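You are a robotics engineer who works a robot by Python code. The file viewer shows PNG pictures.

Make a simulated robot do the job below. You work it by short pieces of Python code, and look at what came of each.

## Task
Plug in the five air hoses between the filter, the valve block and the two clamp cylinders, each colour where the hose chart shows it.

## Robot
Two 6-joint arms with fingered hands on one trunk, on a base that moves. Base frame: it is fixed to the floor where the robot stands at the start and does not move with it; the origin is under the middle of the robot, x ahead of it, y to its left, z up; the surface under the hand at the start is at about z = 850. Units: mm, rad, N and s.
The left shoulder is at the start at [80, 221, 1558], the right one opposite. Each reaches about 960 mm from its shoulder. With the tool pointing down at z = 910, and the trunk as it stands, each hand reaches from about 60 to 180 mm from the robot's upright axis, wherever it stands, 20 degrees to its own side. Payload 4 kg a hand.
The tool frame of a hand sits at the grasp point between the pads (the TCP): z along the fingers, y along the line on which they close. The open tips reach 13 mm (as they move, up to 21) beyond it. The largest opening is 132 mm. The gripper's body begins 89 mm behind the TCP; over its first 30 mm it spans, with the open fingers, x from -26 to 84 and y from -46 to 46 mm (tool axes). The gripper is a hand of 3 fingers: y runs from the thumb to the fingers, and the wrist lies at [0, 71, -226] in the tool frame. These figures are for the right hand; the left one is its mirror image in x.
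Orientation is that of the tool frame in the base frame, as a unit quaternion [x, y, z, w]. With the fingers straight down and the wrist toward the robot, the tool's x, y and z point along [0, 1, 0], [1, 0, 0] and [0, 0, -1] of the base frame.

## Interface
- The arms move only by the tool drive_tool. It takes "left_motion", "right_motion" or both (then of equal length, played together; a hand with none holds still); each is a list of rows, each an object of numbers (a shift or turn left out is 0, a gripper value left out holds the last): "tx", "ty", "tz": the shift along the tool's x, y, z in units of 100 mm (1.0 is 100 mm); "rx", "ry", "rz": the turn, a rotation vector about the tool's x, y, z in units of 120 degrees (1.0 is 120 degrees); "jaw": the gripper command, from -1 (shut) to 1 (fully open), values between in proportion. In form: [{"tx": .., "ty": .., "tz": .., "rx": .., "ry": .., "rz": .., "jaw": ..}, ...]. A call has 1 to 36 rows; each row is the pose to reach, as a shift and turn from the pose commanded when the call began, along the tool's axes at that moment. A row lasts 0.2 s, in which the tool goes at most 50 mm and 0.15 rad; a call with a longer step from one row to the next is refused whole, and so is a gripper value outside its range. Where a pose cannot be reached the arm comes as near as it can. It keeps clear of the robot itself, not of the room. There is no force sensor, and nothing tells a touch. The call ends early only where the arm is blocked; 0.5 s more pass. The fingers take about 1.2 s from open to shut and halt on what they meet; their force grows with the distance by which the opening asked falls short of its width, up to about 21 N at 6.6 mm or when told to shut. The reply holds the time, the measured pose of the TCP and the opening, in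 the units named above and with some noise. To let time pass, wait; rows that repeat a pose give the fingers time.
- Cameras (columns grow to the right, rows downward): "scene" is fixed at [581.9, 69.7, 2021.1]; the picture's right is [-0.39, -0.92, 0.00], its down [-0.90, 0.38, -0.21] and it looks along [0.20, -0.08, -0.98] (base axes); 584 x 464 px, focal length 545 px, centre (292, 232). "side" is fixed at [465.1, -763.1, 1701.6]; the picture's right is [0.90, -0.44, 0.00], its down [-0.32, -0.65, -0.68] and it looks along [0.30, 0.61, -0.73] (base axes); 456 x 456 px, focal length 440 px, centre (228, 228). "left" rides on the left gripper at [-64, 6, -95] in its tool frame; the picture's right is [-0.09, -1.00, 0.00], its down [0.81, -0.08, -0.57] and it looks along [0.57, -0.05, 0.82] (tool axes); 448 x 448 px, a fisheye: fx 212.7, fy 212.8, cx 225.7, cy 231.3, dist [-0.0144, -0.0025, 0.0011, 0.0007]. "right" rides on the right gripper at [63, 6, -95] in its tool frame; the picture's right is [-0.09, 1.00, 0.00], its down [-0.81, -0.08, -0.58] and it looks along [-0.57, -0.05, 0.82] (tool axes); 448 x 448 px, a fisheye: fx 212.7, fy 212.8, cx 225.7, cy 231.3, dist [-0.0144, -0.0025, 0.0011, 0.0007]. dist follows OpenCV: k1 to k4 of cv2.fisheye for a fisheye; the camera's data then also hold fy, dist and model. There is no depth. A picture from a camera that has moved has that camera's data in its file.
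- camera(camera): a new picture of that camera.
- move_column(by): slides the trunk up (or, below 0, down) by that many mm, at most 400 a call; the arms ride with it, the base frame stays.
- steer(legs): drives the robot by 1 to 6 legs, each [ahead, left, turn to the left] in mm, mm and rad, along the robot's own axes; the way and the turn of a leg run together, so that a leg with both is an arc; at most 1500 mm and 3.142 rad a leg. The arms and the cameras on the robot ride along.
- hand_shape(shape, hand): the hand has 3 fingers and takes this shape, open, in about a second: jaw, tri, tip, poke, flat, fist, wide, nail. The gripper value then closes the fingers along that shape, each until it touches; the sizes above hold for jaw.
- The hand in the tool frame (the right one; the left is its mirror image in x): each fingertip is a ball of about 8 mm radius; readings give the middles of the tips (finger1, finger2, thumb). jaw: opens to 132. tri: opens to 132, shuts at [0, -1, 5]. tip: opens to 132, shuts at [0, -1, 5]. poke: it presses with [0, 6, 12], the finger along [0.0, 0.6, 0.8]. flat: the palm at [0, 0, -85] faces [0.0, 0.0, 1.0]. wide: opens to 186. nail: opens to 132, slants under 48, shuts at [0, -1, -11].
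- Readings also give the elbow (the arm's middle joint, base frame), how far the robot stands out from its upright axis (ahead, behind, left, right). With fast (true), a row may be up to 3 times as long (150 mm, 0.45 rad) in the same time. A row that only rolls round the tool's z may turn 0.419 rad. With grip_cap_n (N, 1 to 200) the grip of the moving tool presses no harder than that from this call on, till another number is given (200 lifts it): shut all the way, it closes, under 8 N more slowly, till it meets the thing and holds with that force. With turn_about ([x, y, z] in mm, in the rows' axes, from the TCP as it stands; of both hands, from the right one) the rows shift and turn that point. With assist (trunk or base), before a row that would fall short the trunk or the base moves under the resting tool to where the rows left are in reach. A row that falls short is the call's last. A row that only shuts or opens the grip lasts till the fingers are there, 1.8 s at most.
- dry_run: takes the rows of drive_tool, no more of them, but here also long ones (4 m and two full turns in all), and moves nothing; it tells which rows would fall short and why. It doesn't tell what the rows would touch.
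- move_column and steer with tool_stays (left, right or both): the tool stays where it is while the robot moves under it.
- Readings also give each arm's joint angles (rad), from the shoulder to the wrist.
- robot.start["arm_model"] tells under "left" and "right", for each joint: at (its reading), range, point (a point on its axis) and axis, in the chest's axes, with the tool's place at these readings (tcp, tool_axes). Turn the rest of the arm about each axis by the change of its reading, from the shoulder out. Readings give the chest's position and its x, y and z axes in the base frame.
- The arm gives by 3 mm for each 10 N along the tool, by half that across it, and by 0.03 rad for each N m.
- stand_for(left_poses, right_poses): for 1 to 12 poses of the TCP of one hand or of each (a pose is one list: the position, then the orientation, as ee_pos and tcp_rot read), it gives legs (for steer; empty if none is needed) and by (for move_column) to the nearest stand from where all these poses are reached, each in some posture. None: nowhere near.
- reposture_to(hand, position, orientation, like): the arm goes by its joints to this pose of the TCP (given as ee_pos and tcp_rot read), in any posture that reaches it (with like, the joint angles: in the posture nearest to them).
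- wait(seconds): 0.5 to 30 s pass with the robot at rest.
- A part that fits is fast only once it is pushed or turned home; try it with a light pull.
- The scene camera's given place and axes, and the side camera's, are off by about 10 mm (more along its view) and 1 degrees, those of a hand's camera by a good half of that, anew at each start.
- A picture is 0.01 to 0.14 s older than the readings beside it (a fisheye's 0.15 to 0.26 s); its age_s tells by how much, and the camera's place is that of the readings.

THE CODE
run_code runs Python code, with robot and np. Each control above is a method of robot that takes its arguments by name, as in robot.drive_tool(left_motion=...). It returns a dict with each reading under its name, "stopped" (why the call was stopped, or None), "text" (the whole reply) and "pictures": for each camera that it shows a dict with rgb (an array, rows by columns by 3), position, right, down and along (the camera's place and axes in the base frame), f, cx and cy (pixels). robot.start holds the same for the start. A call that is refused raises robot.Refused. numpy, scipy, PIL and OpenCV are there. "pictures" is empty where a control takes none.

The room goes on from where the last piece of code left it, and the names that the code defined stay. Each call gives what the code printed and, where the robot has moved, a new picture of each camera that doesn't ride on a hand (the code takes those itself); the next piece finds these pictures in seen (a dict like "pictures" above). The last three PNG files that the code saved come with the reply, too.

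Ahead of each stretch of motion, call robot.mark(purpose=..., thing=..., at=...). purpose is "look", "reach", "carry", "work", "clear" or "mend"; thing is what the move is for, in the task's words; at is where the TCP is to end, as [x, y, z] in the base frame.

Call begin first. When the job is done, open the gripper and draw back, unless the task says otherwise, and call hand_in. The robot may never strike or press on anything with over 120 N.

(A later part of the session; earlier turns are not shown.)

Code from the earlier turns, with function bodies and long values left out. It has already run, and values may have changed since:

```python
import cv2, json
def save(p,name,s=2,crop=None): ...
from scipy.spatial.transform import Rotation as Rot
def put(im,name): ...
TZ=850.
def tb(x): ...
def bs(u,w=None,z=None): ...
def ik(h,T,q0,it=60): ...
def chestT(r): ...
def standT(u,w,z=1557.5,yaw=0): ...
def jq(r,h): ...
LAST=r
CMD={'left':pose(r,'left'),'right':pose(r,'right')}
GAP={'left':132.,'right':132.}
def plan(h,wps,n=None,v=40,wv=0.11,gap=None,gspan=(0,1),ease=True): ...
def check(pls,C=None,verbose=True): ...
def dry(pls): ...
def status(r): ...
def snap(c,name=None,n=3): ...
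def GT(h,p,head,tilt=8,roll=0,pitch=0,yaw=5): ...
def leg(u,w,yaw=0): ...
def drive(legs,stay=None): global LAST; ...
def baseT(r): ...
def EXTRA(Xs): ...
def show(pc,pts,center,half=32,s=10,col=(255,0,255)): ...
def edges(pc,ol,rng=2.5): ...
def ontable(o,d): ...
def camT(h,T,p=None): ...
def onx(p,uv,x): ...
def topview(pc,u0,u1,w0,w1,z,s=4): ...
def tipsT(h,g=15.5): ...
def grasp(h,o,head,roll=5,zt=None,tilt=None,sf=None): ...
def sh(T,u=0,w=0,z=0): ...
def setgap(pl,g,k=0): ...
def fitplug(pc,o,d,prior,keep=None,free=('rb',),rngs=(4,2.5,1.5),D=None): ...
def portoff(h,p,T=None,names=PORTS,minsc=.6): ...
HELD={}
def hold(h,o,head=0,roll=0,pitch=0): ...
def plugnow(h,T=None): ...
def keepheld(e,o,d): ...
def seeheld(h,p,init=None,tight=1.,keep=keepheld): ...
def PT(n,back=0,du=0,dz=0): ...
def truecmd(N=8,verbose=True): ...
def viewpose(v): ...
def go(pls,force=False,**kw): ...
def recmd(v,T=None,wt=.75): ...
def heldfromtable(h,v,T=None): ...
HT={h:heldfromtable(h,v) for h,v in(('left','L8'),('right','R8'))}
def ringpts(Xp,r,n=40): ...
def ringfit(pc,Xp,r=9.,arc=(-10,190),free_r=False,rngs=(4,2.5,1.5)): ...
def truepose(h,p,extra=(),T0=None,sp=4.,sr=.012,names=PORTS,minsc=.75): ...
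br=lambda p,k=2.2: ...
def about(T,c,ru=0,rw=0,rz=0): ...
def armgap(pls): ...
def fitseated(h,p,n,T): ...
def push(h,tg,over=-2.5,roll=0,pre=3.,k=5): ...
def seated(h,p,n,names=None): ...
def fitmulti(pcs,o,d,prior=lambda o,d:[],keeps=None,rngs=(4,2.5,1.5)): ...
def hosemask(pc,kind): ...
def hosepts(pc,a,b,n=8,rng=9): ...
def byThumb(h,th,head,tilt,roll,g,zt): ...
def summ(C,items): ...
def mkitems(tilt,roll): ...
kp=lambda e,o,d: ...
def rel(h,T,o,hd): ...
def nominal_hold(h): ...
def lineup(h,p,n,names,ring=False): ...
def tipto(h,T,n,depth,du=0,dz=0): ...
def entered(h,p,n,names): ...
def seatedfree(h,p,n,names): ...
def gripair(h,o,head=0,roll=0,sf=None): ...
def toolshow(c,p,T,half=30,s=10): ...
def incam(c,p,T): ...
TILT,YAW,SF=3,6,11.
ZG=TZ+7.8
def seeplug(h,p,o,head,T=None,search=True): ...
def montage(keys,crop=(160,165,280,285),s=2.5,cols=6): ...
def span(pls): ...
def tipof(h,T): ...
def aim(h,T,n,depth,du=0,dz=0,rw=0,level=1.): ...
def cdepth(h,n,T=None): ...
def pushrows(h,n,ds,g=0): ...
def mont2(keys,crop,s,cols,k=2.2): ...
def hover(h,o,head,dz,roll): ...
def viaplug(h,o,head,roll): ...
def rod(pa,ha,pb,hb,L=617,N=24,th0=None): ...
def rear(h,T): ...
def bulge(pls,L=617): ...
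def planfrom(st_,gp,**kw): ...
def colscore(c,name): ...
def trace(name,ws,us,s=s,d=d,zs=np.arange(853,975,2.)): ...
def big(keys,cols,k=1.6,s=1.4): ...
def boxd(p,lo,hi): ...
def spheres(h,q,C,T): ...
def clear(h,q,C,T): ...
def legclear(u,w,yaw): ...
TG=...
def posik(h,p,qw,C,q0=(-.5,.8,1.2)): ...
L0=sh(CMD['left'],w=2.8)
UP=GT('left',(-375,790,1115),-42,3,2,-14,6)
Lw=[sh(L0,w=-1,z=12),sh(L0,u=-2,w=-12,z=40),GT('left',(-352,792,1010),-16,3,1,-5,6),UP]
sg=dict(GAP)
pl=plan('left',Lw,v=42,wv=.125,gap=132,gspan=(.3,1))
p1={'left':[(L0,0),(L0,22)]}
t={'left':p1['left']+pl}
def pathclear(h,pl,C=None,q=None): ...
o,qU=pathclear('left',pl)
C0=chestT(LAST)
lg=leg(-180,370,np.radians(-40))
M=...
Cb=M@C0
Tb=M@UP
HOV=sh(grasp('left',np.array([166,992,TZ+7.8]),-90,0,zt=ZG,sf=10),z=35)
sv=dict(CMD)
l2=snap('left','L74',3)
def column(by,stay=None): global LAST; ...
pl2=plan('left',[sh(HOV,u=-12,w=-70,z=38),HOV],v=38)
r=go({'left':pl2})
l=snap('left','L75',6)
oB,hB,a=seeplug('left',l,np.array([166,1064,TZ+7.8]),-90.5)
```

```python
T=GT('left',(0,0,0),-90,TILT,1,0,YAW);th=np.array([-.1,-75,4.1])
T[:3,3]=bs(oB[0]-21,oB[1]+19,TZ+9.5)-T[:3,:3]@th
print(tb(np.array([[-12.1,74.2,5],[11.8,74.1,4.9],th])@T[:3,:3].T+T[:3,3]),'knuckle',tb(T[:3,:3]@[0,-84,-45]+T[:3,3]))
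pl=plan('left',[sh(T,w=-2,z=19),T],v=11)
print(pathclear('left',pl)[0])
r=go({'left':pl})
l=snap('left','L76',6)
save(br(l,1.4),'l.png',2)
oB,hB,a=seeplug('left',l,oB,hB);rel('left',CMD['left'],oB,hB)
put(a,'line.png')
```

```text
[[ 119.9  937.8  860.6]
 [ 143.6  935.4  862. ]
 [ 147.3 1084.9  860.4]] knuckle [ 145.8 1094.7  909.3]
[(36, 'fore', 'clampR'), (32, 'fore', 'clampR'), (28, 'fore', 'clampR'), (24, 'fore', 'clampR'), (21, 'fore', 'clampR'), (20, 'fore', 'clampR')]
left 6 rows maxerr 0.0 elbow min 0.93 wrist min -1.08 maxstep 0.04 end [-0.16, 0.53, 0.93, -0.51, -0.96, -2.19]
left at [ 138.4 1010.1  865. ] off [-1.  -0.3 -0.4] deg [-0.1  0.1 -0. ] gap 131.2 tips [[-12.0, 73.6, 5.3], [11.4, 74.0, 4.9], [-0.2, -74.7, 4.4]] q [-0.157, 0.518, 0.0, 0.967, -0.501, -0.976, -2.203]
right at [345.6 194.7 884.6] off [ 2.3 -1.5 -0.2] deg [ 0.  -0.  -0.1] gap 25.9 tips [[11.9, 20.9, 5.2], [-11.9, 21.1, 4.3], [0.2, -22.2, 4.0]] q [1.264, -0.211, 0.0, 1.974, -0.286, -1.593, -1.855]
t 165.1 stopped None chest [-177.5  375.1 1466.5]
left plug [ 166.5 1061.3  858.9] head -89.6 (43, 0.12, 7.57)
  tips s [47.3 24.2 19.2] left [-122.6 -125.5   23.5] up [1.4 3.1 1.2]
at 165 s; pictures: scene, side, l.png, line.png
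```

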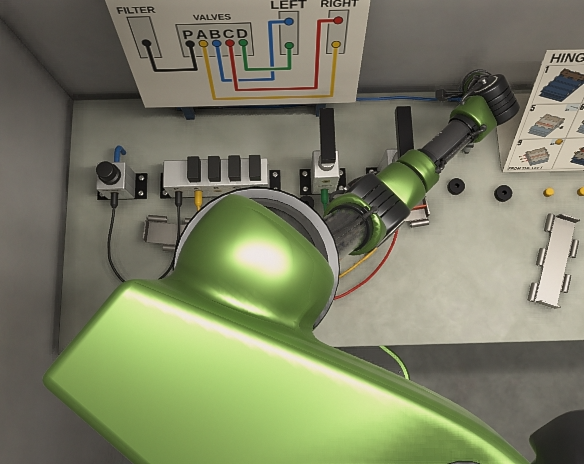

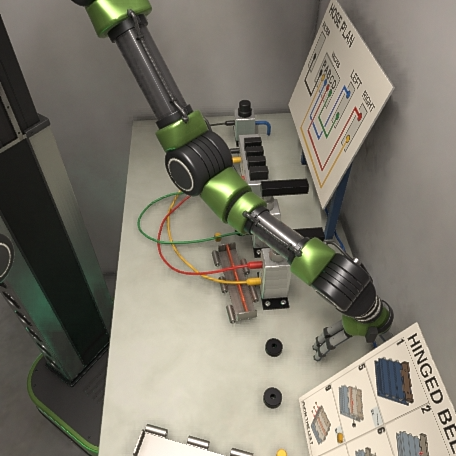

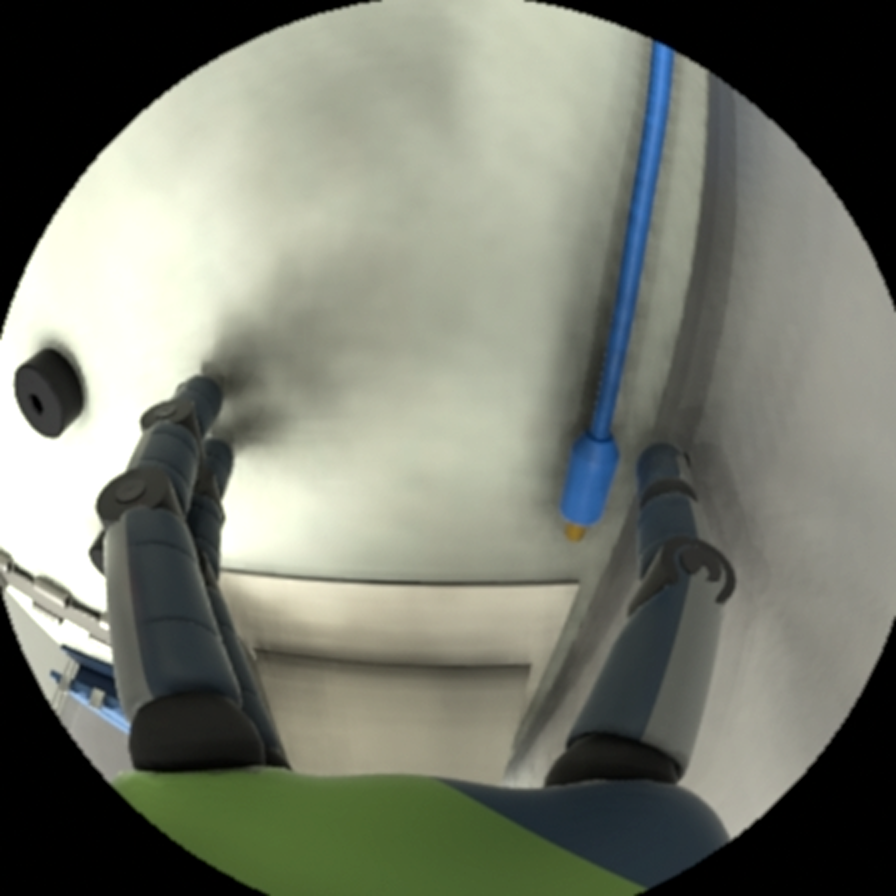

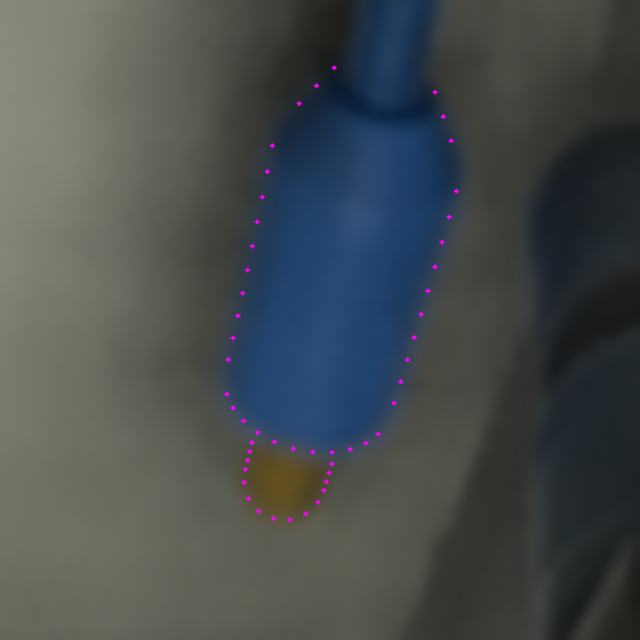

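```python
T2=grasp('left',np.array([161,1012,TZ+7.8]),-98,3,zt=ZG+1.3,sf=10)
pl=plan('left',[T2],n=7,gap=26,ease=False)
print(pathclear('left',pl)[0]);print(tb(T2[:3,3]))
r=go({'left':pl})
l=snap('left','L77',6)
save(br(l,1.4),'l.png',2)
oB,hB,a=seeplug('left',l,np.array([162,1017,TZ+7.8]),-102);rel('left',CMD['left'],oB,hB)
put(a,'line.png')
```

```text
[(20, 'fore', 'clampR'), (20, 'fore', 'clampR'), (20, 'fore', 'clampR'), (20, 'fore', 'clampR'), (20, 'fore', 'clampR'), (21, 'fore', 'clampR'), (21, 'fore', 'clampR')]
[ 140.7 1015.2  865. ]
left 7 rows maxerr 0.0 elbow min 0.90 wrist min -0.96 maxstep 0.03 end [-0.13, 0.56, 0.9, -0.38, -0.91, -2.39]
left at [ 140.8 1014.5  865.3] off [ 0.2 -0.7  0.3] deg [-0.   0.1  0.2] gap 24.7 tips [[-12.3, 13.1, 1.8], [12.4, 15.1, 3.0], [-0.2, -12.1, -1.2]] q [-0.129, 0.538, 0.0, 0.941, -0.379, -0.925, -2.396]
right at [345.6 194.8 884.5] off [ 2.2 -1.4 -0.3] deg [ 0.  -0.  -0.1] gap 25.9 tips [[11.9, 20.9, 5.2], [-11.9, 21.1, 4.3], [0.2, -22.2, 4.0]] q [1.264, -0.211, 0.0, 1.974, -0.286, -1.593, -1.855]
t 167.1 stopped None chest [-177.6  375.2 1466.5]
left plug [ 160.9 1009.4  858.9] head -100.2 (33, 0.17, 7.63)
  tips s [34.   9.5 20.4] left [-10.3 -13.9  14.2] up [4.2 4.5 6.7]
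at 168 s; pictures: scene, side, l.png, line.png
```

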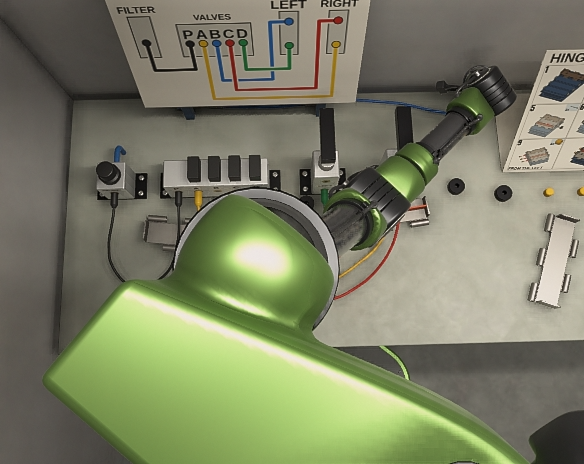

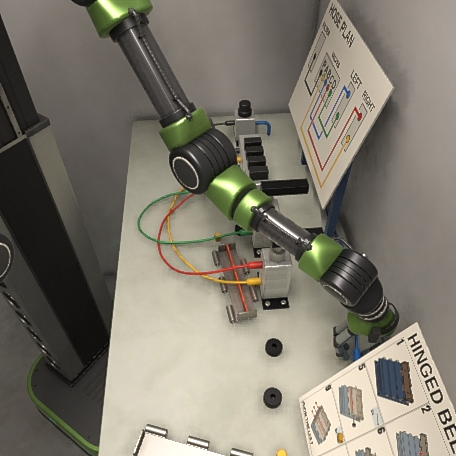

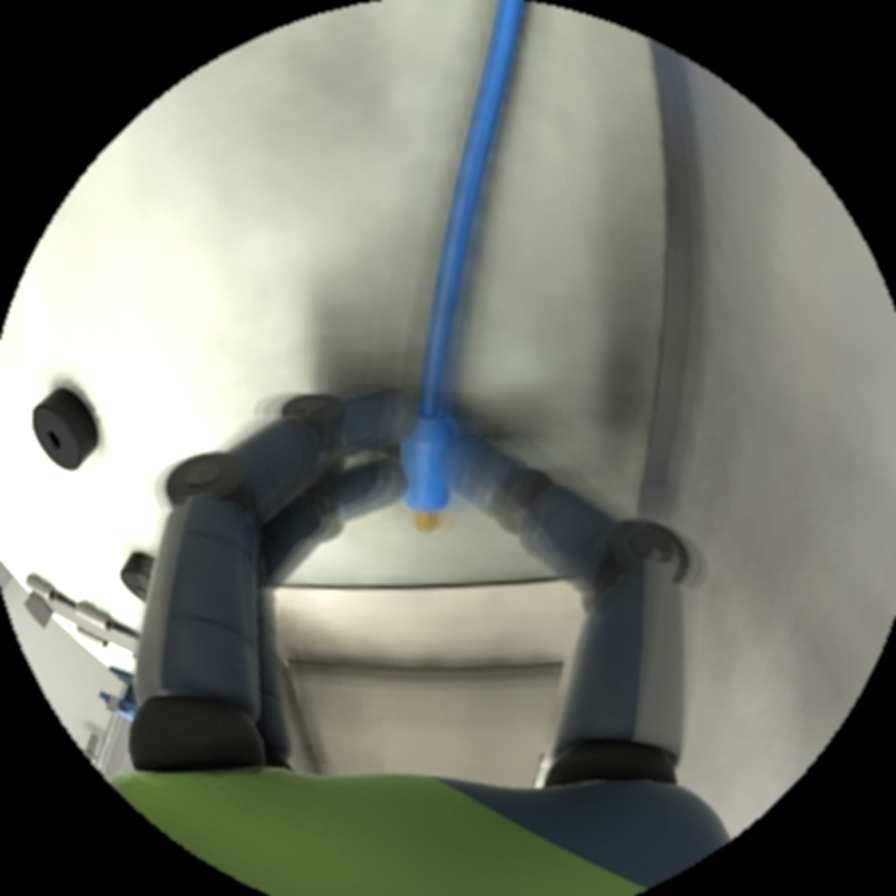

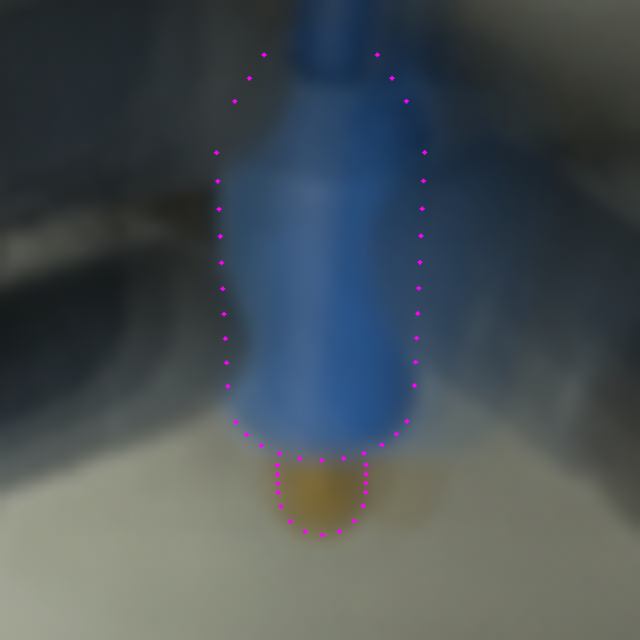

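```python
l=snap('left','L78',6)
save(br(l,1.4),'l.png',2)
truecmd()
oB,hB,a=seeplug('left',l,oB,hB)
put(np.hstack([a,mont2(['L78','L62'],(180,190,260,270),8,2,1.6)]),'line.png')
```

```text
left cmd diff [-0.2, 0.04, -0.09] [0.04, 0.02, 0.03] rms 0.32 tips [[-11.7, 22.9, 5.9], [12.1, 22.7, 6.0], [0.1, -24.0, 5.0]]
right cmd diff [-0.0, 0.0, 0.0] [0.0, -0.0, -0.0] rms 0.24 tips [[12.1, 21.0, 4.9], [-12.2, 20.8, 5.0], [-0.2, -22.1, 4.0]]
left plug [ 160.5 1012.5  858.9] head -101.9 (44, 0.19, 7.77)
at 168 s; pictures: scene, side, l.png, line.png
```

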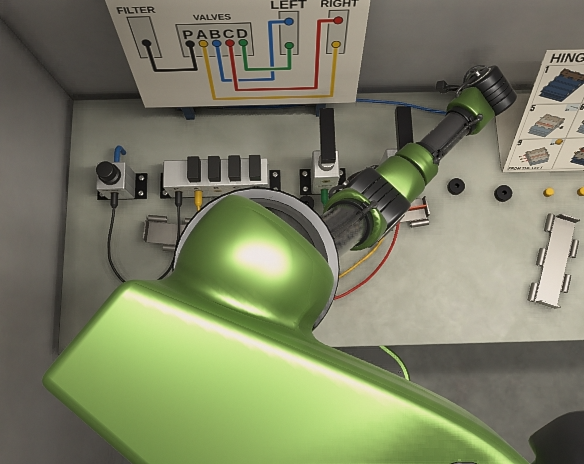

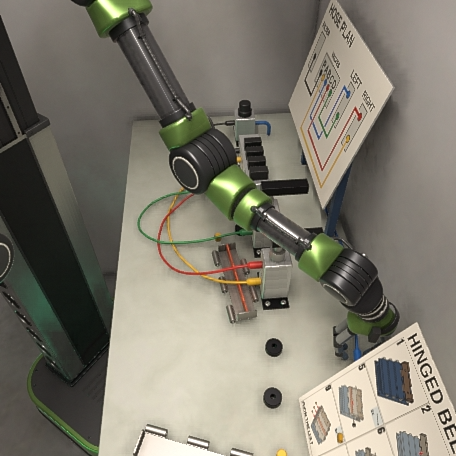

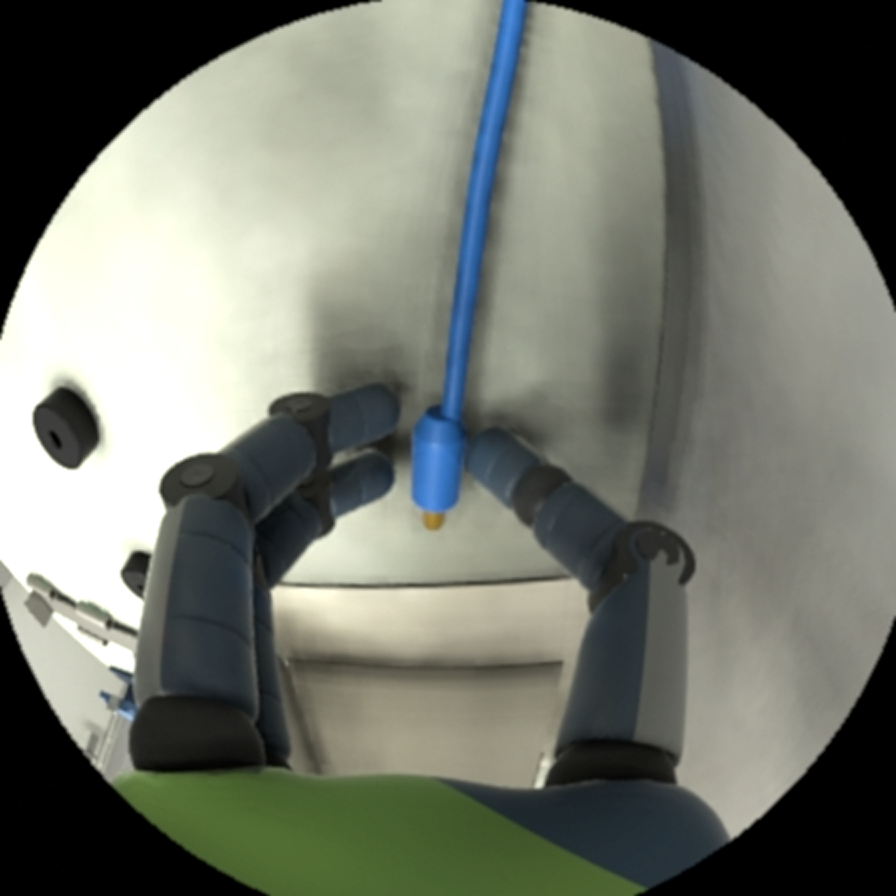

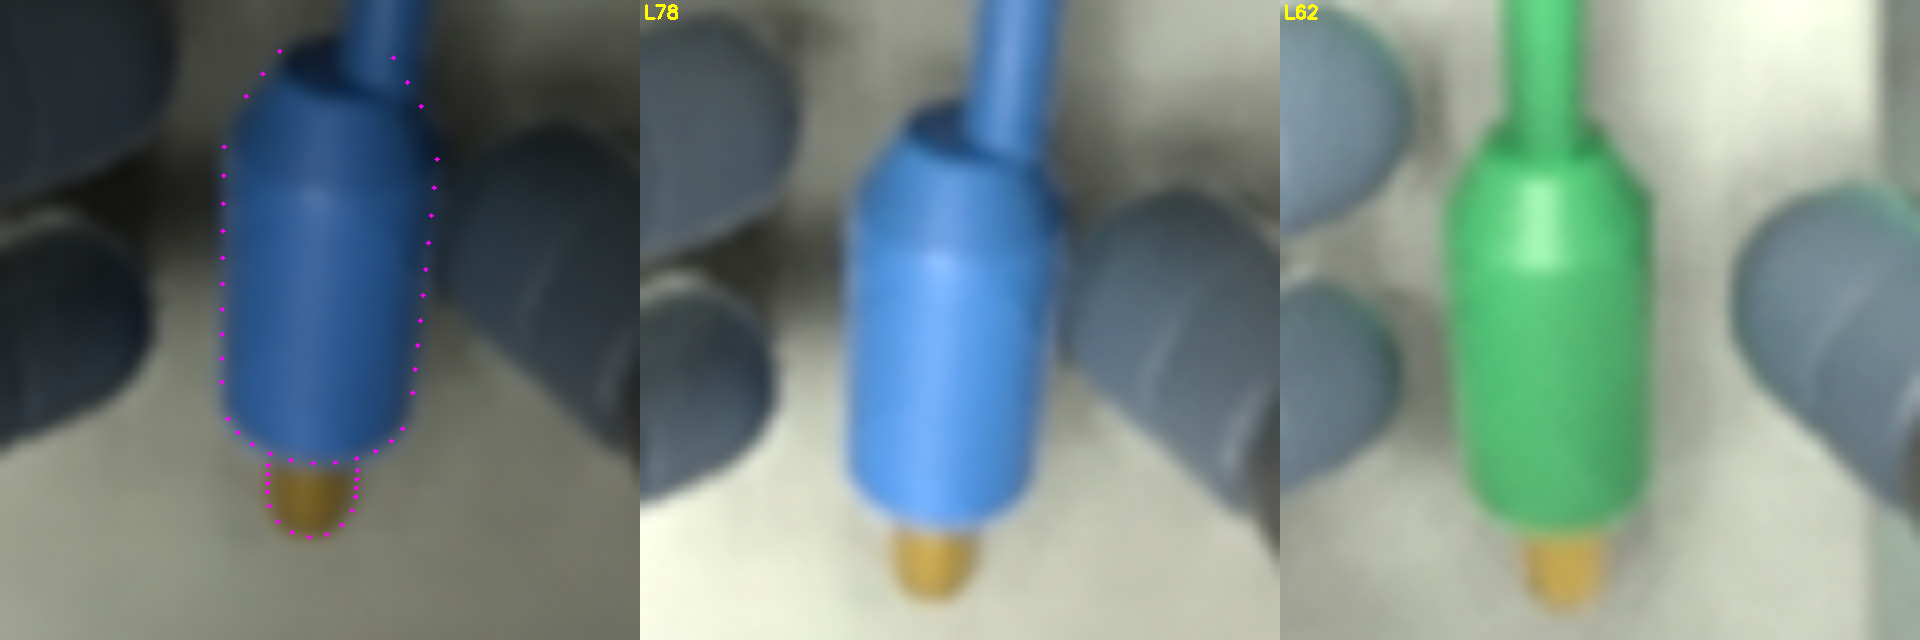

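```python
T3=grasp('left',oB,-100.5,3,zt=ZG-.3,sf=10.3)
print(tb(T3[:3,3]-CMD['left'][:3,3]))
r=go({'left':[(T3,22),(T3,0),(T3,0)]})
l=snap('left','L79',4)
HT['left']=heldfromtable('left','L79',sh(CMD['left'],z=1.3))
HELD['left'],im=seeheld('left',l,HT['left'])
put(np.hstack([im,mont2(['L79','L63'],(180,190,260,270),10,2,1.6)[:,:]]),'held.png')
```

```text
[-0.6  1.4 -1.6]
left 3 rows maxerr 0.0 elbow min 0.90 wrist min -0.88 maxstep 0.00 end [-0.12, 0.56, 0.9, -0.35, -0.88, -2.45]
left at [ 140.9 1016.   862. ] off [ 0.8 -0.6 -1.4] deg [0.  0.3 0. ] gap 17.3 tips [[-12.4, 14.1, 4.3], [11.7, 13.8, 3.4], [-0.4, -11.6, 1.2]] q [-0.122, 0.538, 0.0, 0.934, -0.351, -0.899, -2.454]
right at [345.5 194.7 884.6] off [ 2.2 -1.6 -0.2] deg [ 0.  -0.  -0.1] gap 25.9 tips [[11.9, 20.9, 5.2], [-11.9, 21.1, 4.3], [0.2, -22.2, 4.0]] q [1.264, -0.211, 0.0, 1.974, -0.286, -1.593, -1.855]
t 169.0 stopped None chest [-177.7  374.9 1466.5]
left from table [23.1 -1.5  7. ] [0.988, -0.15, 0.039] (28, 0.17, 7.78) hand [ 140.1 1016.6  864.7] cmd [ 140.1 1016.6  863.4]
left held [22.9 -1.5  6.9] [0.988, -0.151, 0.031] vs [23.1 -1.5  7. ] [0.988, -0.15, 0.039] (28, 0.14, 7.8)
at 169 s; pictures: scene, side
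```

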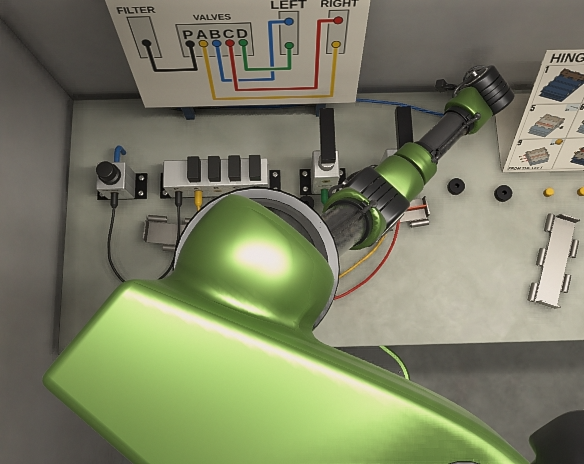

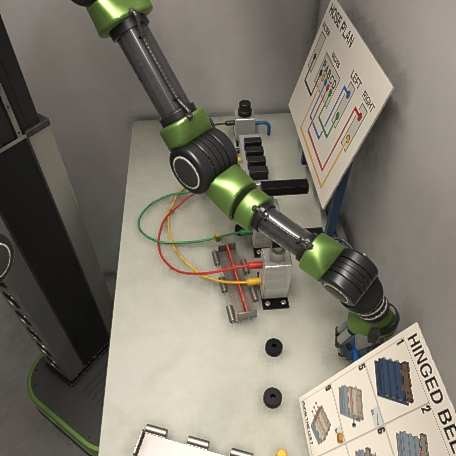

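```python
l=snap('left','L80',4)
truecmd()
HT['left']=heldfromtable('left','L80',sh(CMD['left'],z=.8))
HELD['left'],im=seeheld('left',l,HT['left'])
put(mont2(['L79','L80','L63'],(180,190,260,270),7,3,1.6),'held2.png')
```

```text
left cmd diff [-0.16, 0.0, -0.18] [0.01, -0.01, 0.03] rms 0.25 tips [[-11.9, 12.8, 3.9], [12.0, 13.9, 4.1], [0.0, -10.9, 1.2]]
right cmd diff [-0.0, 0.0, 0.0] [0.0, -0.0, -0.0] rms 0.24 tips [[12.1, 21.0, 4.9], [-12.2, 20.8, 5.0], [-0.2, -22.1, 4.0]]
left from table [22.6 -1.4  6.5] [0.987, -0.154, 0.043] (28, 0.15, 7.75) hand [ 140.1 1016.6  864.2] cmd [ 140.1 1016.6  863.4]
left held [22.5 -1.4  6.4] [0.987, -0.155, 0.039] vs [22.6 -1.4  6.5] [0.987, -0.154, 0.043] (28, 0.13, 7.76)
at 169 s; pictures: scene, side, held2.png
```

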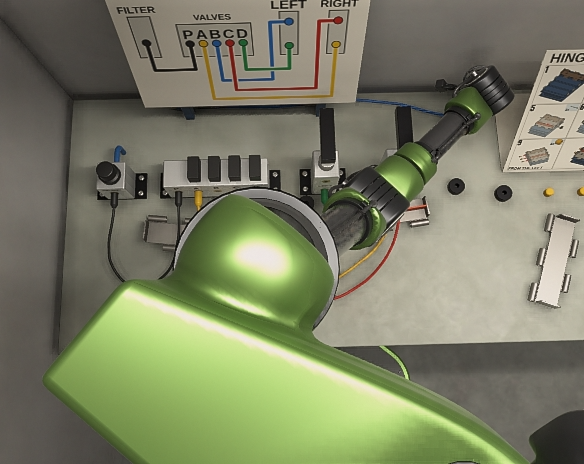

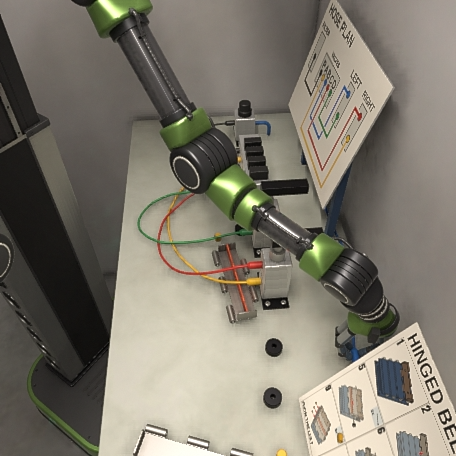

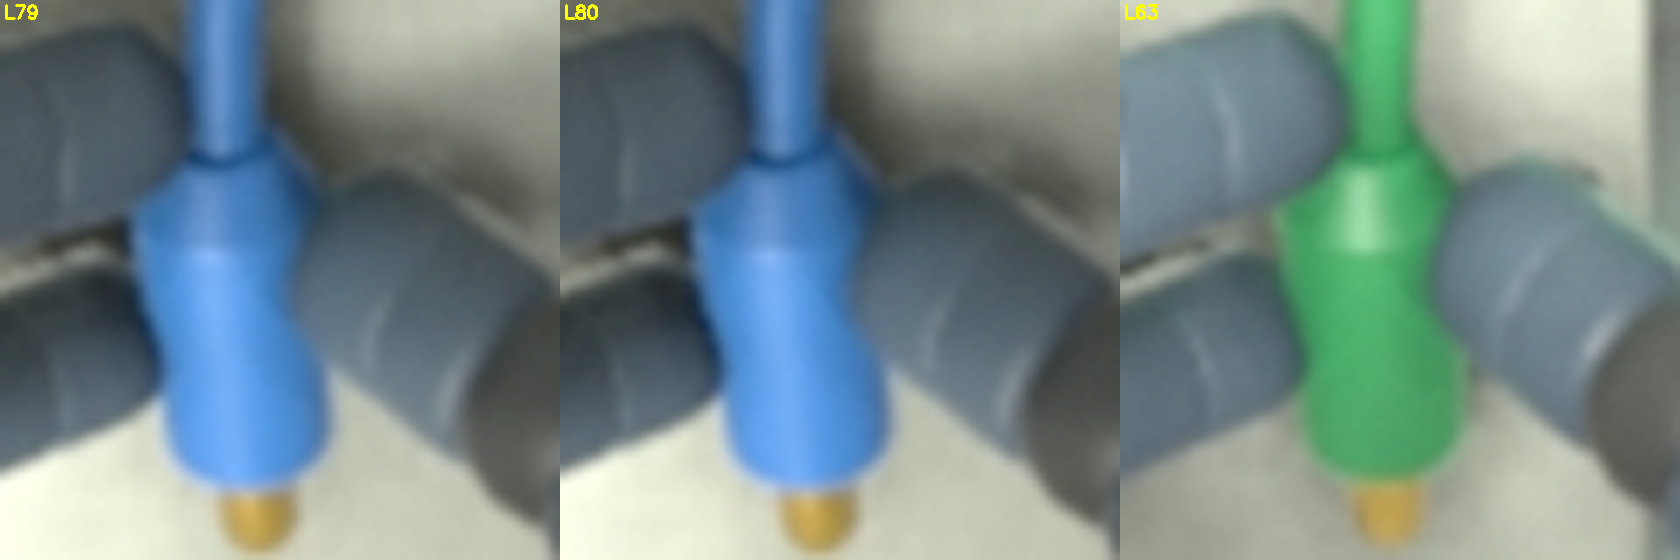

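```python
C=chestT(LAST);q0,_=ik('left',np.linalg.inv(C)@CMD['left'],jq(LAST,'left'));print(q0.round(2).tolist())
qwH=np.array([-.6,-.85,-1.9])
W_=[];qq=q0[:3]
for p,f in[((139,1014,885),0),((134,1005,1000),.15),((130,995,1200),.45),((126,988,1350),.75),((123,980,1470),1)]:
    q,T,e=posik('left',p,q0[3:]+(qwH-q0[3:])*f,C,qq);qq=q[:3];W_.append(T)
    print(p,q.round(2).tolist(),round(e,1),plugnow('left',T)[1:],'tool z',tb(T[:3,2]).round(2),clear('left',q,C,T))
C2=C.copy();C2[2,3]+=120
for p in[(123,980,1590),(130,860,1590),(135,760,1590),(135,720,1590)]:
    q,T,e=posik('left',p,qwH,C2,qq);qq=q[:3];print(p,q.round(2).tolist(),round(e,1),plugnow('left',T)[1:],'tool z',tb(T[:3,2]).round(2),clear('left',q,C2,T))
    Ch=standT(-320,295,1587);print('   from home',ik('left',np.linalg.inv(Ch)@T,[-1.2,.7,1.8,-.6,-.85,-1.8]))
pl=plan('left',W_,v=36,wv=.1);check({'left':pl});dry({'left':pl});print(pathclear('left',pl)[0]);print([round(T[2,3]) for T,g in pl])
```

```text
[-0.12, 0.56, 0.9, -0.35, -0.88, -2.45]
(139, 1014, 885) [-0.12, 0.45, 1.11, -0.35, -0.88, -2.45] 0.0 (-97.9, -4.6) tool z [ 0.1  0.  -1. ] (11, 'fore', 'clampR')
(134, 1005, 1000) [-0.13, 0.23, 1.65, -0.39, -0.88, -2.37] 0.0 (-98.1, -18.2) tool z [ 0.4  0.2 -0.9] (49, 'cam', 'clampR')
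(130, 995, 1200) [-0.14, 0.17, 2.1, -0.46, -0.87, -2.2] 0.0 (-103.9, -37.6) tool z [ 0.7  0.5 -0.6] (114, 'palm', 'wall')
(126, 988, 1350) [-0.15, 0.27, 2.27, -0.54, -0.86, -2.04] 0.0 (-115.8, -51.8) tool z [ 0.8  0.6 -0.3] (126, 'cam', 'wall')
(123, 980, 1470) [-0.17, 0.41, 2.32, -0.6, -0.85, -1.9] 0.0 (-135.7, -60.2) tool z [ 0.8  0.6 -0.1] (127, 'upper', 'clampL')
(123, 980, 1590) [-0.17, 0.41, 2.32, -0.6, -0.85, -1.9] 0.0 (-135.7, -60.2) tool z [ 0.8  0.6 -0.1] (130, 'cam', 'wall')
   from home (array([-0.9,  1.1,  1. , -1.4, -0.4, -0.9]), np.float64(0.0007449827840019367))
(130, 860, 1590) [-0.35, 0.26, 2.53, -0.6, -0.85, -1.9] 0.0 (-152.2, -60.2) tool z [0.9 0.4 0. ] (225, 'upper', 'clampL')
   from home (array([-1. ,  0.8,  1.4, -1.1, -0.4, -1.3]), np.float64(0.0015913006823586118))
(135, 760, 1590) [-0.54, 0.24, 2.57, -0.6, -0.85, -1.9] 30.7 (-163.7, -60.2) tool z [1.  0.2 0. ] (243, 'upper', 'clampL')
   from home (array([-1. ,  0.8,  1.5, -0.8, -0.4, -1.4]), np.float64(0.0003519348433481794))
(135, 720, 1590) [-0.62, 0.24, 2.57, -0.6, -0.85, -1.9] 45.0 (-168.3, -60.2) tool z [1.  0.2 0. ] (250, 'upper', 'clampL')
   from home (array([-1.1,  0.8,  1.5, -0.7, -0.4, -1.5]), np.float64(0.0007298324518977153))
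left 20 rows maxerr 0.0 elbow min 0.99 wrist min -0.88 maxstep 0.18 end [-0.17, 0.41, 2.32, -0.6, -0.85, -1.9]
every row is in reach
left fingertips at the last pose, as now bent (base frame): [[864.0, -479.0, 1452.0], [849.0, -483.0, 1470.0], [875.0, -475.0, 1477.0]]
[(14, 'fore', 'clampR'), (12, 'fore', 'clampR'), (23, 'fore', 'clampR'), (36, 'fore', 'clampR'), (50, 'cam', 'clampR'), (51, 'cam', 'clampR'), (62, 'cam', 'clampR'), (81, 'cam', 'clampR'), (102, 'palm', 'wall'), (108, 'palm', 'wall'), (113, 'palm', 'wall'), (117, 'cam', 'wall'), (120, 'cam', 'wall'), (123, 'cam', 'wall'), (125, 'cam', 'wall'), (126, 'cam', 'wall'), (128, 'cam', 'wall'), (129, 'cam', 'wall'), (128, 'upper', 'clampL'), (127, 'upper', 'clampL')]
[871, 892, 920, 952, 987, 1021, 1055, 1090, 1124, 1159, 1193, 1227, 1262, 1296, 1331, 1365, 1400, 1434, 1460, 1470]
at 169 s; pictures: scene, side
```

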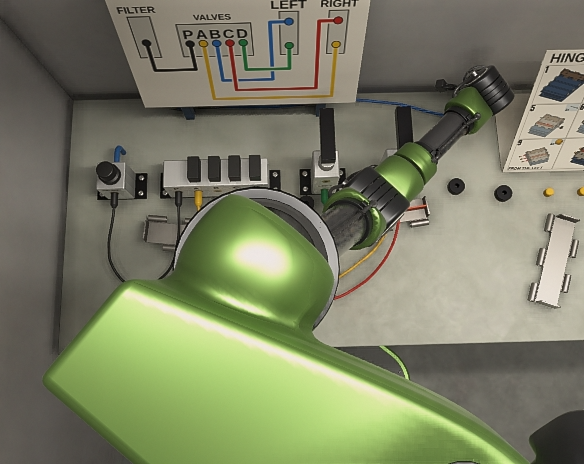

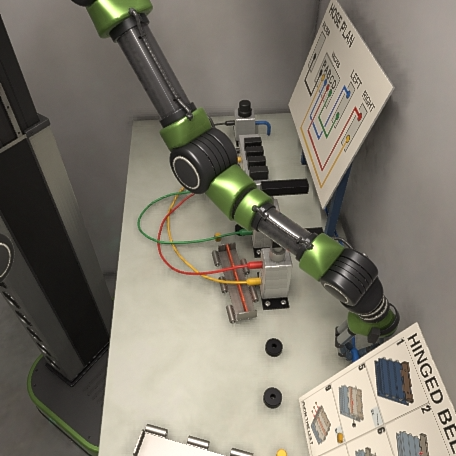

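```python
robot.mark(purpose='carry',thing='blue hose, out from behind the chart stand',at=bs(124,925,1600).round().tolist())
r=column(120)
l=snap('left','L81',4)
HELD['left'],im=seeheld('left',l,HT['left'])
put(np.hstack([cv2.resize(br(l,1.3)['rgb'],(800,800),interpolation=cv2.INTER_CUBIC),im]),'l.png')
C=chestT(LAST);q0,_=ik('left',np.linalg.inv(C)@CMD['left'],jq(LAST,'left'))
qwH=np.array([-.55,-1.25,-1.95])
W_=[];qq=q0[:3]
for p,f in[((134,998,1130),.25),((128,970,1340),.6),((125,945,1500),.87),((124,925,1600),1)]:
    q,T,e=posik('left',p,q0[3:]+(qwH-q0[3:])*f,C,qq);qq=q[:3];W_.append(T)
    print(p,q.round(2).tolist(),round(e,1),plugnow('left',T)[1:],'tool z',tb(T[:3,2]).round(2),clear('left',q,C,T))
qh=q.copy()
for f in np.linspace(0,1,6):
    Ch=standT(-180-140*f,370-75*f,1587,np.radians(-40*(1-f)));qh,e=ik('left',np.linalg.inv(Ch)@T,qh);print(qh.round(2).tolist(),round(e,1))
pl=plan('left',W_,v=36,wv=.1);check({'left':pl});dry({'left':pl});print(pathclear('left',pl)[0]);print([round(T[2,3]) for T,g in pl])
```

```text
left at [ 141.5 1016.4  982.1] off [ 1.6  0.  -1.1] deg [-0.1  0.  -0. ] gap 16.7 tips [[-12.4, 14.1, 4.3], [11.7, 13.8, 3.4], [-0.4, -11.6, 1.2]] q [-0.12, 0.539, 0.0, 0.932, -0.351, -0.897, -2.454]
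right at [ 344.3  197.9 1004.3] off [ 1.   1.6 -0.5] deg [ 0.  -0.  -0.1] gap 25.9 tips [[11.9, 20.9, 5.2], [-11.9, 21.1, 4.3], [0.2, -22.2, 4.0]] q [1.262, -0.211, 0.0, 1.972, -0.286, -1.59, -1.854]
t 171.0 stopped None chest [-177.   374.5 1586. ]
left held [22.8 -1.   6.4] [0.986, -0.156, 0.062] vs [22.6 -1.4  6.5] [0.987, -0.154, 0.043] (28, 0.28, 7.79)
(134, 998, 1130) [-0.14, 0.25, 1.68, -0.4, -0.98, -2.33] 0.0 (-94.0, -17.1) tool z [ 0.4  0.2 -0.9] (81, 'palm', 'wall')
(128, 970, 1340) [-0.18, 0.22, 2.18, -0.47, -1.1, -2.15] 0.0 (-94.2, -39.1) tool z [ 0.6  0.4 -0.7] (133, 'palm', 'wall')
(125, 945, 1500) [-0.23, 0.36, 2.38, -0.52, -1.2, -2.02] 0.0 (-100.8, -57.3) tool z [ 0.8  0.5 -0.4] (167, 'palm', 'wall')
(124, 925, 1600) [-0.26, 0.51, 2.45, -0.55, -1.25, -1.95] 0.0 (-114.4, -67.5) tool z [ 0.8  0.5 -0.2] (188, 'palm', 'wall')
[-0.24, 0.51, 2.44, -0.54, -1.25, -1.95] 0.0
[-0.4, 0.58, 2.24, -0.58, -1.14, -1.87] 0.0
[-0.54, 0.66, 2.02, -0.62, -1.03, -1.79] 0.0
[-0.67, 0.76, 1.79, -0.66, -0.92, -1.7] 0.0
[-0.79, 0.88, 1.53, -0.73, -0.8, -1.58] 0.0
[-0.91, 1.01, 1.24, -0.83, -0.68, -1.43] 0.0
left 20 rows maxerr 0.0 elbow min 1.01 wrist min -1.25 maxstep 0.20 end [-0.26, 0.51, 2.45, -0.55, -1.25, -1.95]
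every row is in reach
left fingertips at the last pose, as now bent (base frame): [[808.0, -458.0, 1583.0], [797.0, -463.0, 1603.0], [824.0, -456.0, 1605.0]]
[(35, 'palm', 'wall'), (46, 'palm', 'wall'), (58, 'palm', 'wall'), (69, 'palm', 'wall'), (79, 'palm', 'wall'), (88, 'palm', 'wall'), (97, 'palm', 'wall'), (106, 'palm', 'wall'), (114, 'palm', 'wall'), (122, 'palm', 'wall'), (130, 'palm', 'wall'), (138, 'palm', 'wall'), (145, 'palm', 'wall'), (153, 'palm', 'wall'), (160, 'palm', 'wall'), (167, 'palm', 'wall'), (174, 'palm', 'wall'), (181, 'palm', 'wall'), (186, 'palm', 'wall'), (188, 'palm', 'wall')]
[996, 1025, 1056, 1089, 1123, 1157, 1192, 1226, 1260, 1294, 1328, 1362, 1396, 1430, 1463, 1497, 1531, 1565, 1590, 1600]
at 171 s; pictures: scene, side, l.png
```

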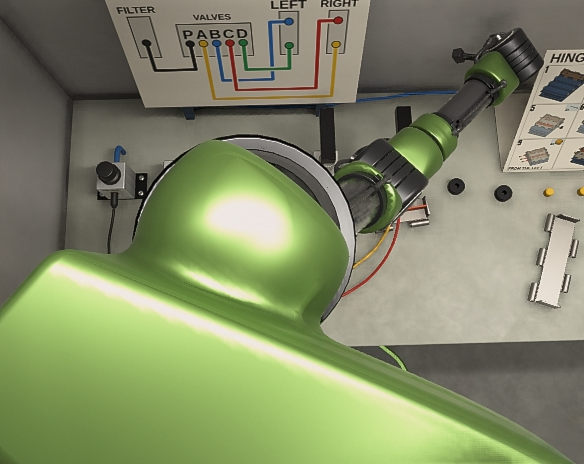

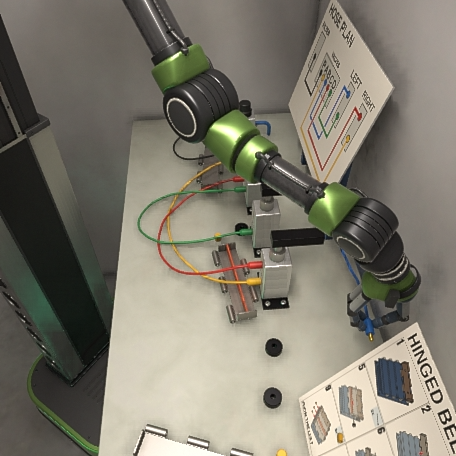

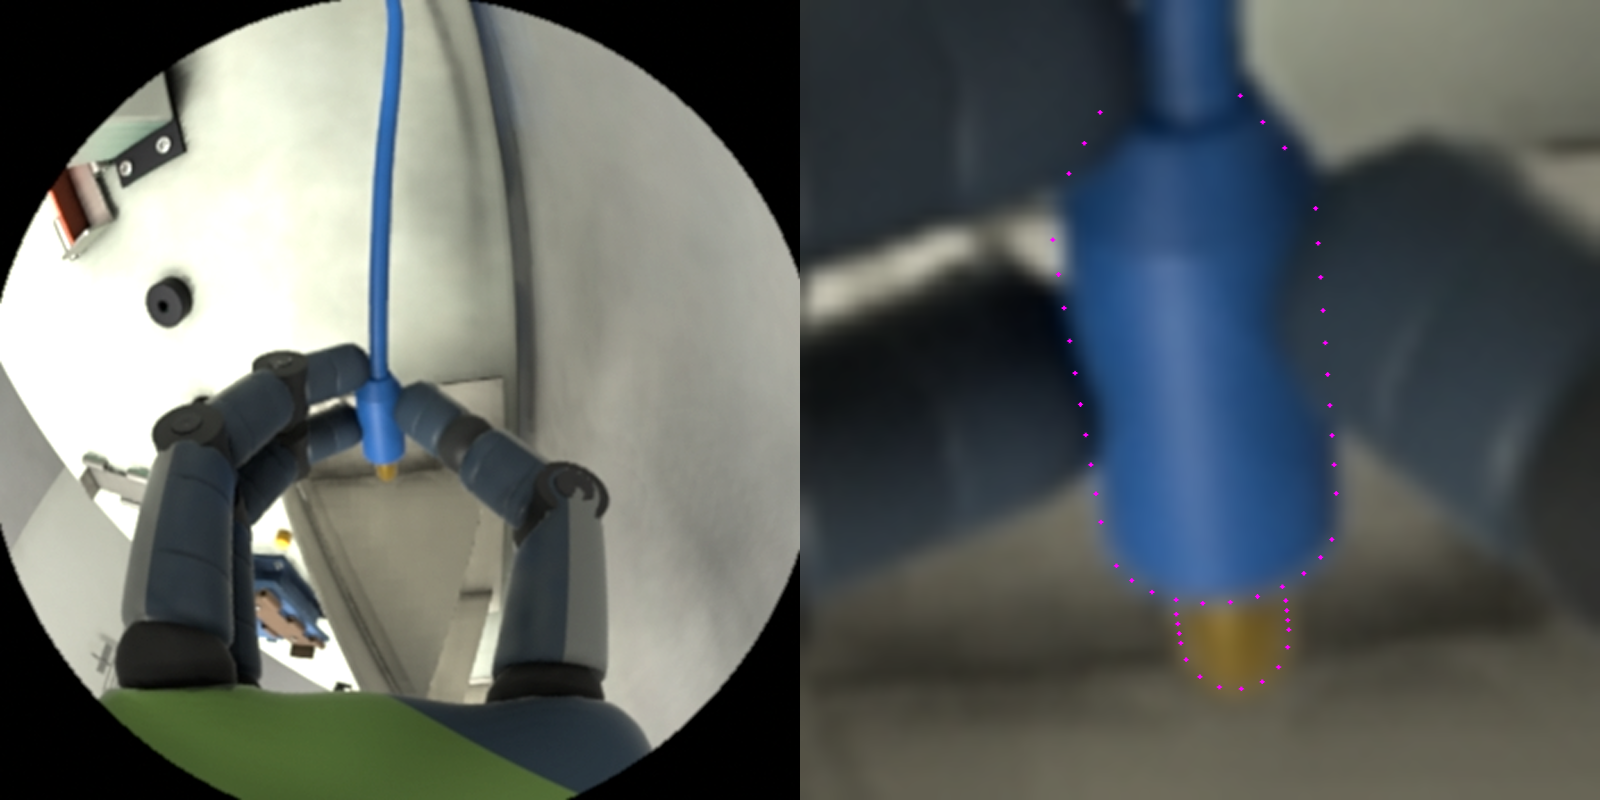

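```python
pa=plan('left',W_[:2],v=38,wv=.1)
r=go({'left':pa})
l=snap('left','L82',3)
HELD['left'],im=seeheld('left',l,HT['left'])
put(np.hstack([cv2.resize(br(l,1.3)['rgb'],(800,800),interpolation=cv2.INTER_CUBIC),im]),'l.png')
d=snap('side','D9',4);save(d,'side.png',4,(240,60,456,380))
```

```text
left 12 rows maxerr 0.0 elbow min 1.01 wrist min -1.10 maxstep 0.20 end [-0.18, 0.22, 2.18, -0.47, -1.1, -2.15]
left at [ 128.8  968.5 1340.6] off [ 0.8 -1.5  0.6] deg [-0.2  0.   0.2] gap 16.6 tips [[-12.4, 14.1, 4.3], [11.7, 13.8, 3.4], [-0.4, -11.6, 1.2]] q [-0.192, 0.213, 0.0, 2.194, -0.478, -1.117, -2.149]
right at [ 344.2  197.8 1004.8] off [0.8 1.6 0. ] deg [ 0.  -0.  -0.1] gap 25.9 tips [[11.9, 20.9, 5.2], [-11.9, 21.1, 4.3], [0.2, -22.2, 4.0]] q [1.26, -0.211, 0.0, 1.974, -0.288, -1.593, -1.854]
t 173.9 stopped None chest [-177.   374.8 1586.3]
left held [22.7 -1.6  6.9] [0.956, -0.277, 0.1] vs [22.6 -1.4  6.5] [0.987, -0.154, 0.043] (20, 0.24, 7.8)
at 174 s; pictures: scene, side, l.png, side.png
```

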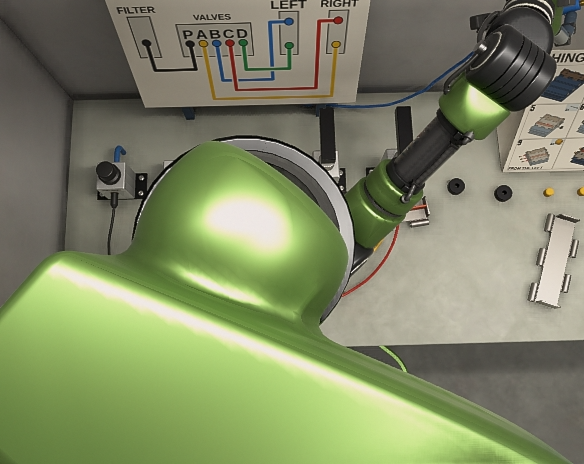

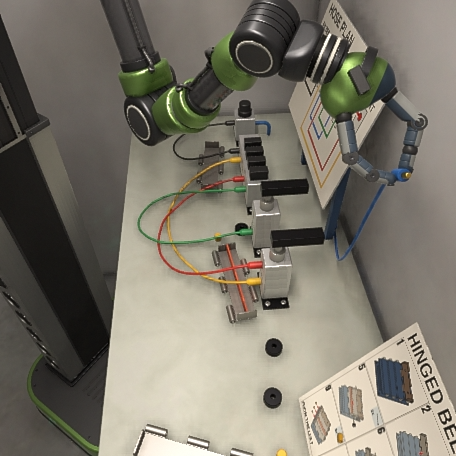

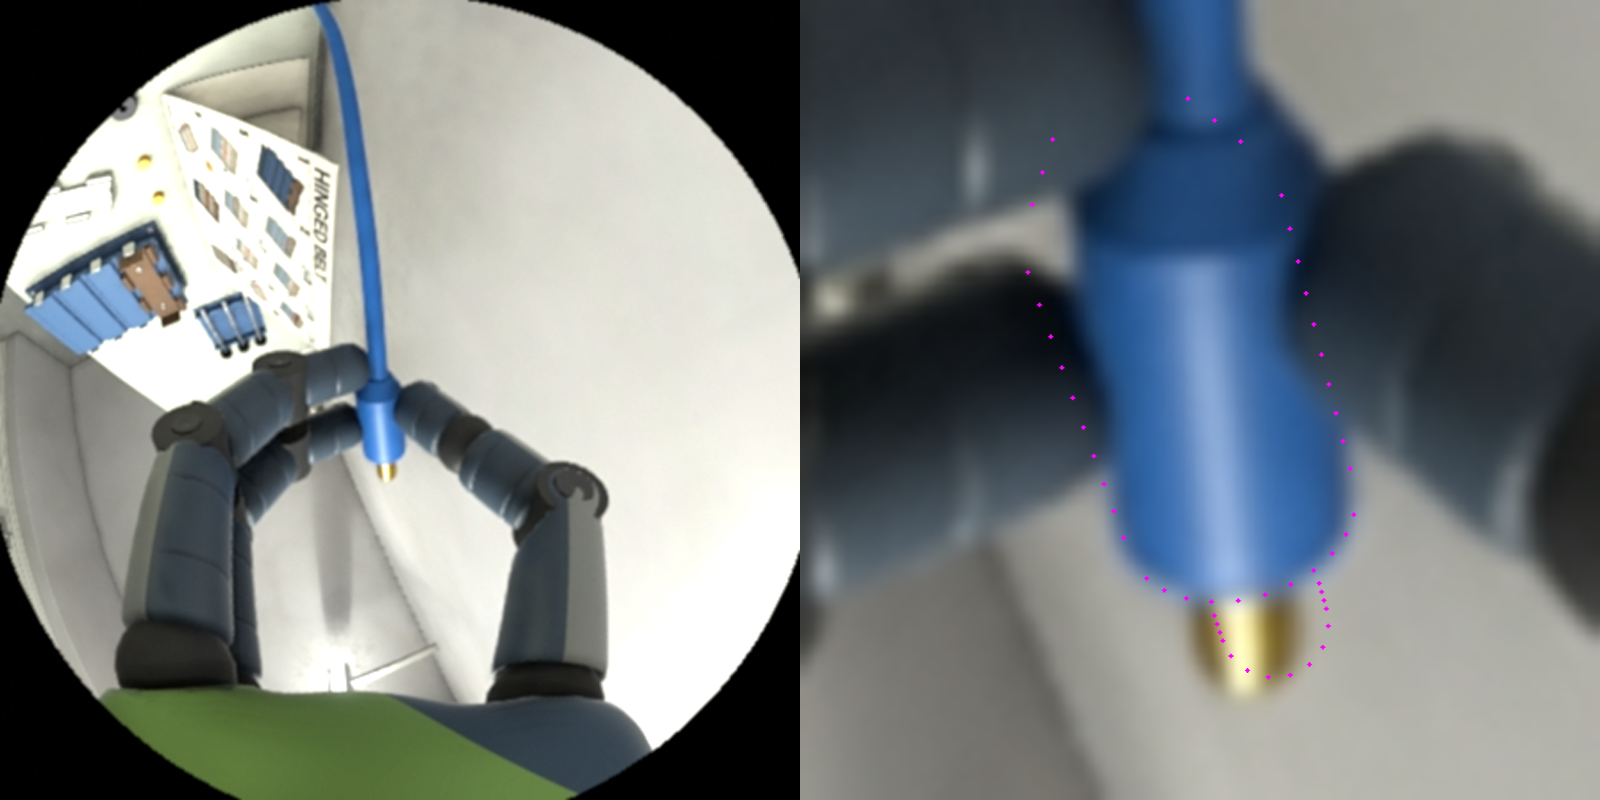

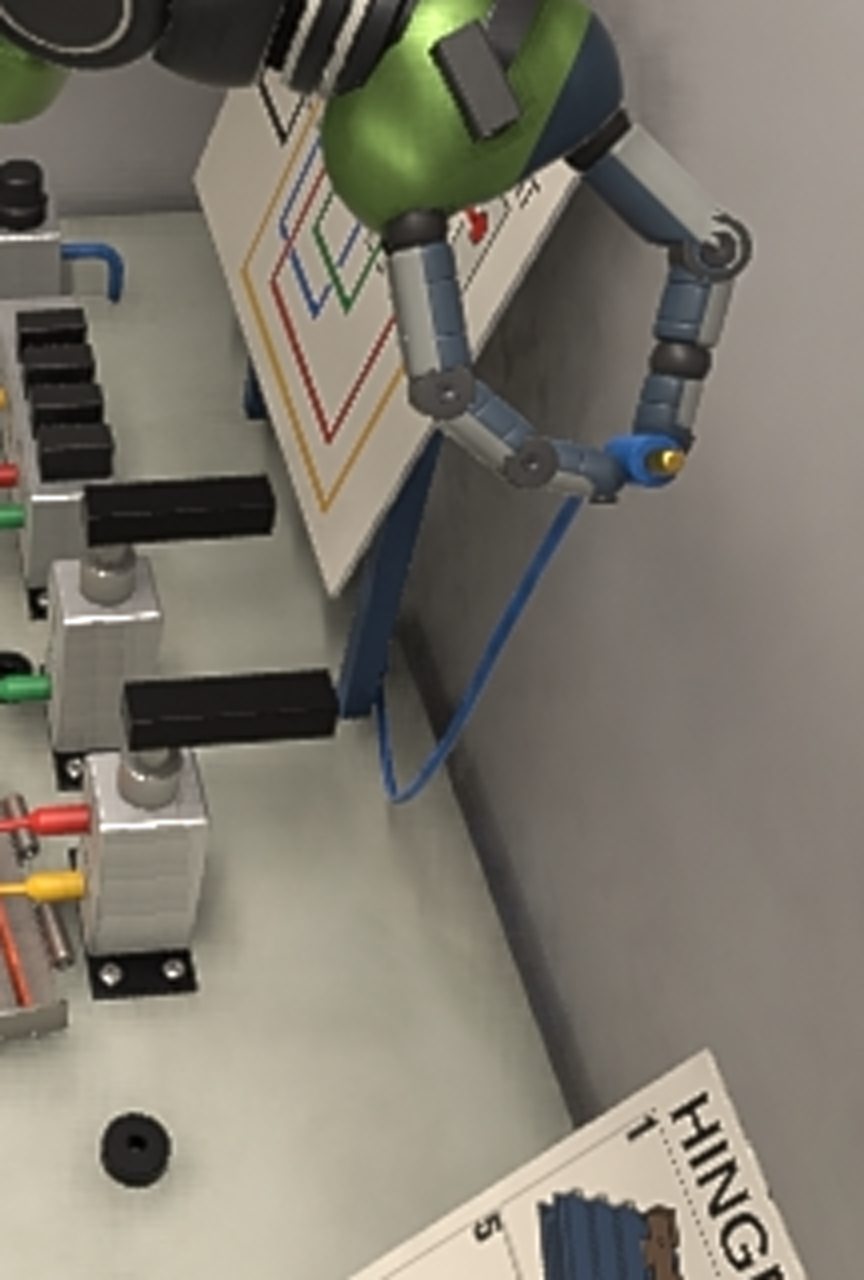

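```python
HELD['left']=HT['left']
pa=plan('left',W_[2:],v=22,wv=.07)
r=go({'left':pa})
d=snap('side','D10',1);save(d,'side.png',3,(150,0,456,456))
l=snap('left','L83',2);save(l,'l.png',2)
```

```text
left 14 rows maxerr 0.0 elbow min 2.19 wrist min -1.25 maxstep 0.03 end [-0.26, 0.51, 2.45, -0.55, -1.25, -1.95]
left at [ 123.2  923.9 1600.4] off [-0.8 -1.1  0.4] deg [-0.1 -0.   0. ] gap 16.5 tips [[-12.4, 14.1, 4.3], [11.7, 13.8, 3.4], [-0.4, -11.6, 1.2]] q [-0.262, 0.506, 0.0, 2.464, -0.55, -1.264, -1.957]
right at [ 344.4  197.8 1004.8] off [1.1 1.5 0. ] deg [ 0.  -0.  -0.1] gap 25.9 tips [[11.9, 20.9, 5.2], [-11.9, 21.1, 4.3], [0.2, -22.2, 4.0]] q [1.262, -0.211, 0.0, 1.974, -0.288, -1.593, -1.854]
t 177.9 stopped None chest [-176.6  374.8 1586.3]
at 179 s; pictures: scene, side, side.png, l.png
```

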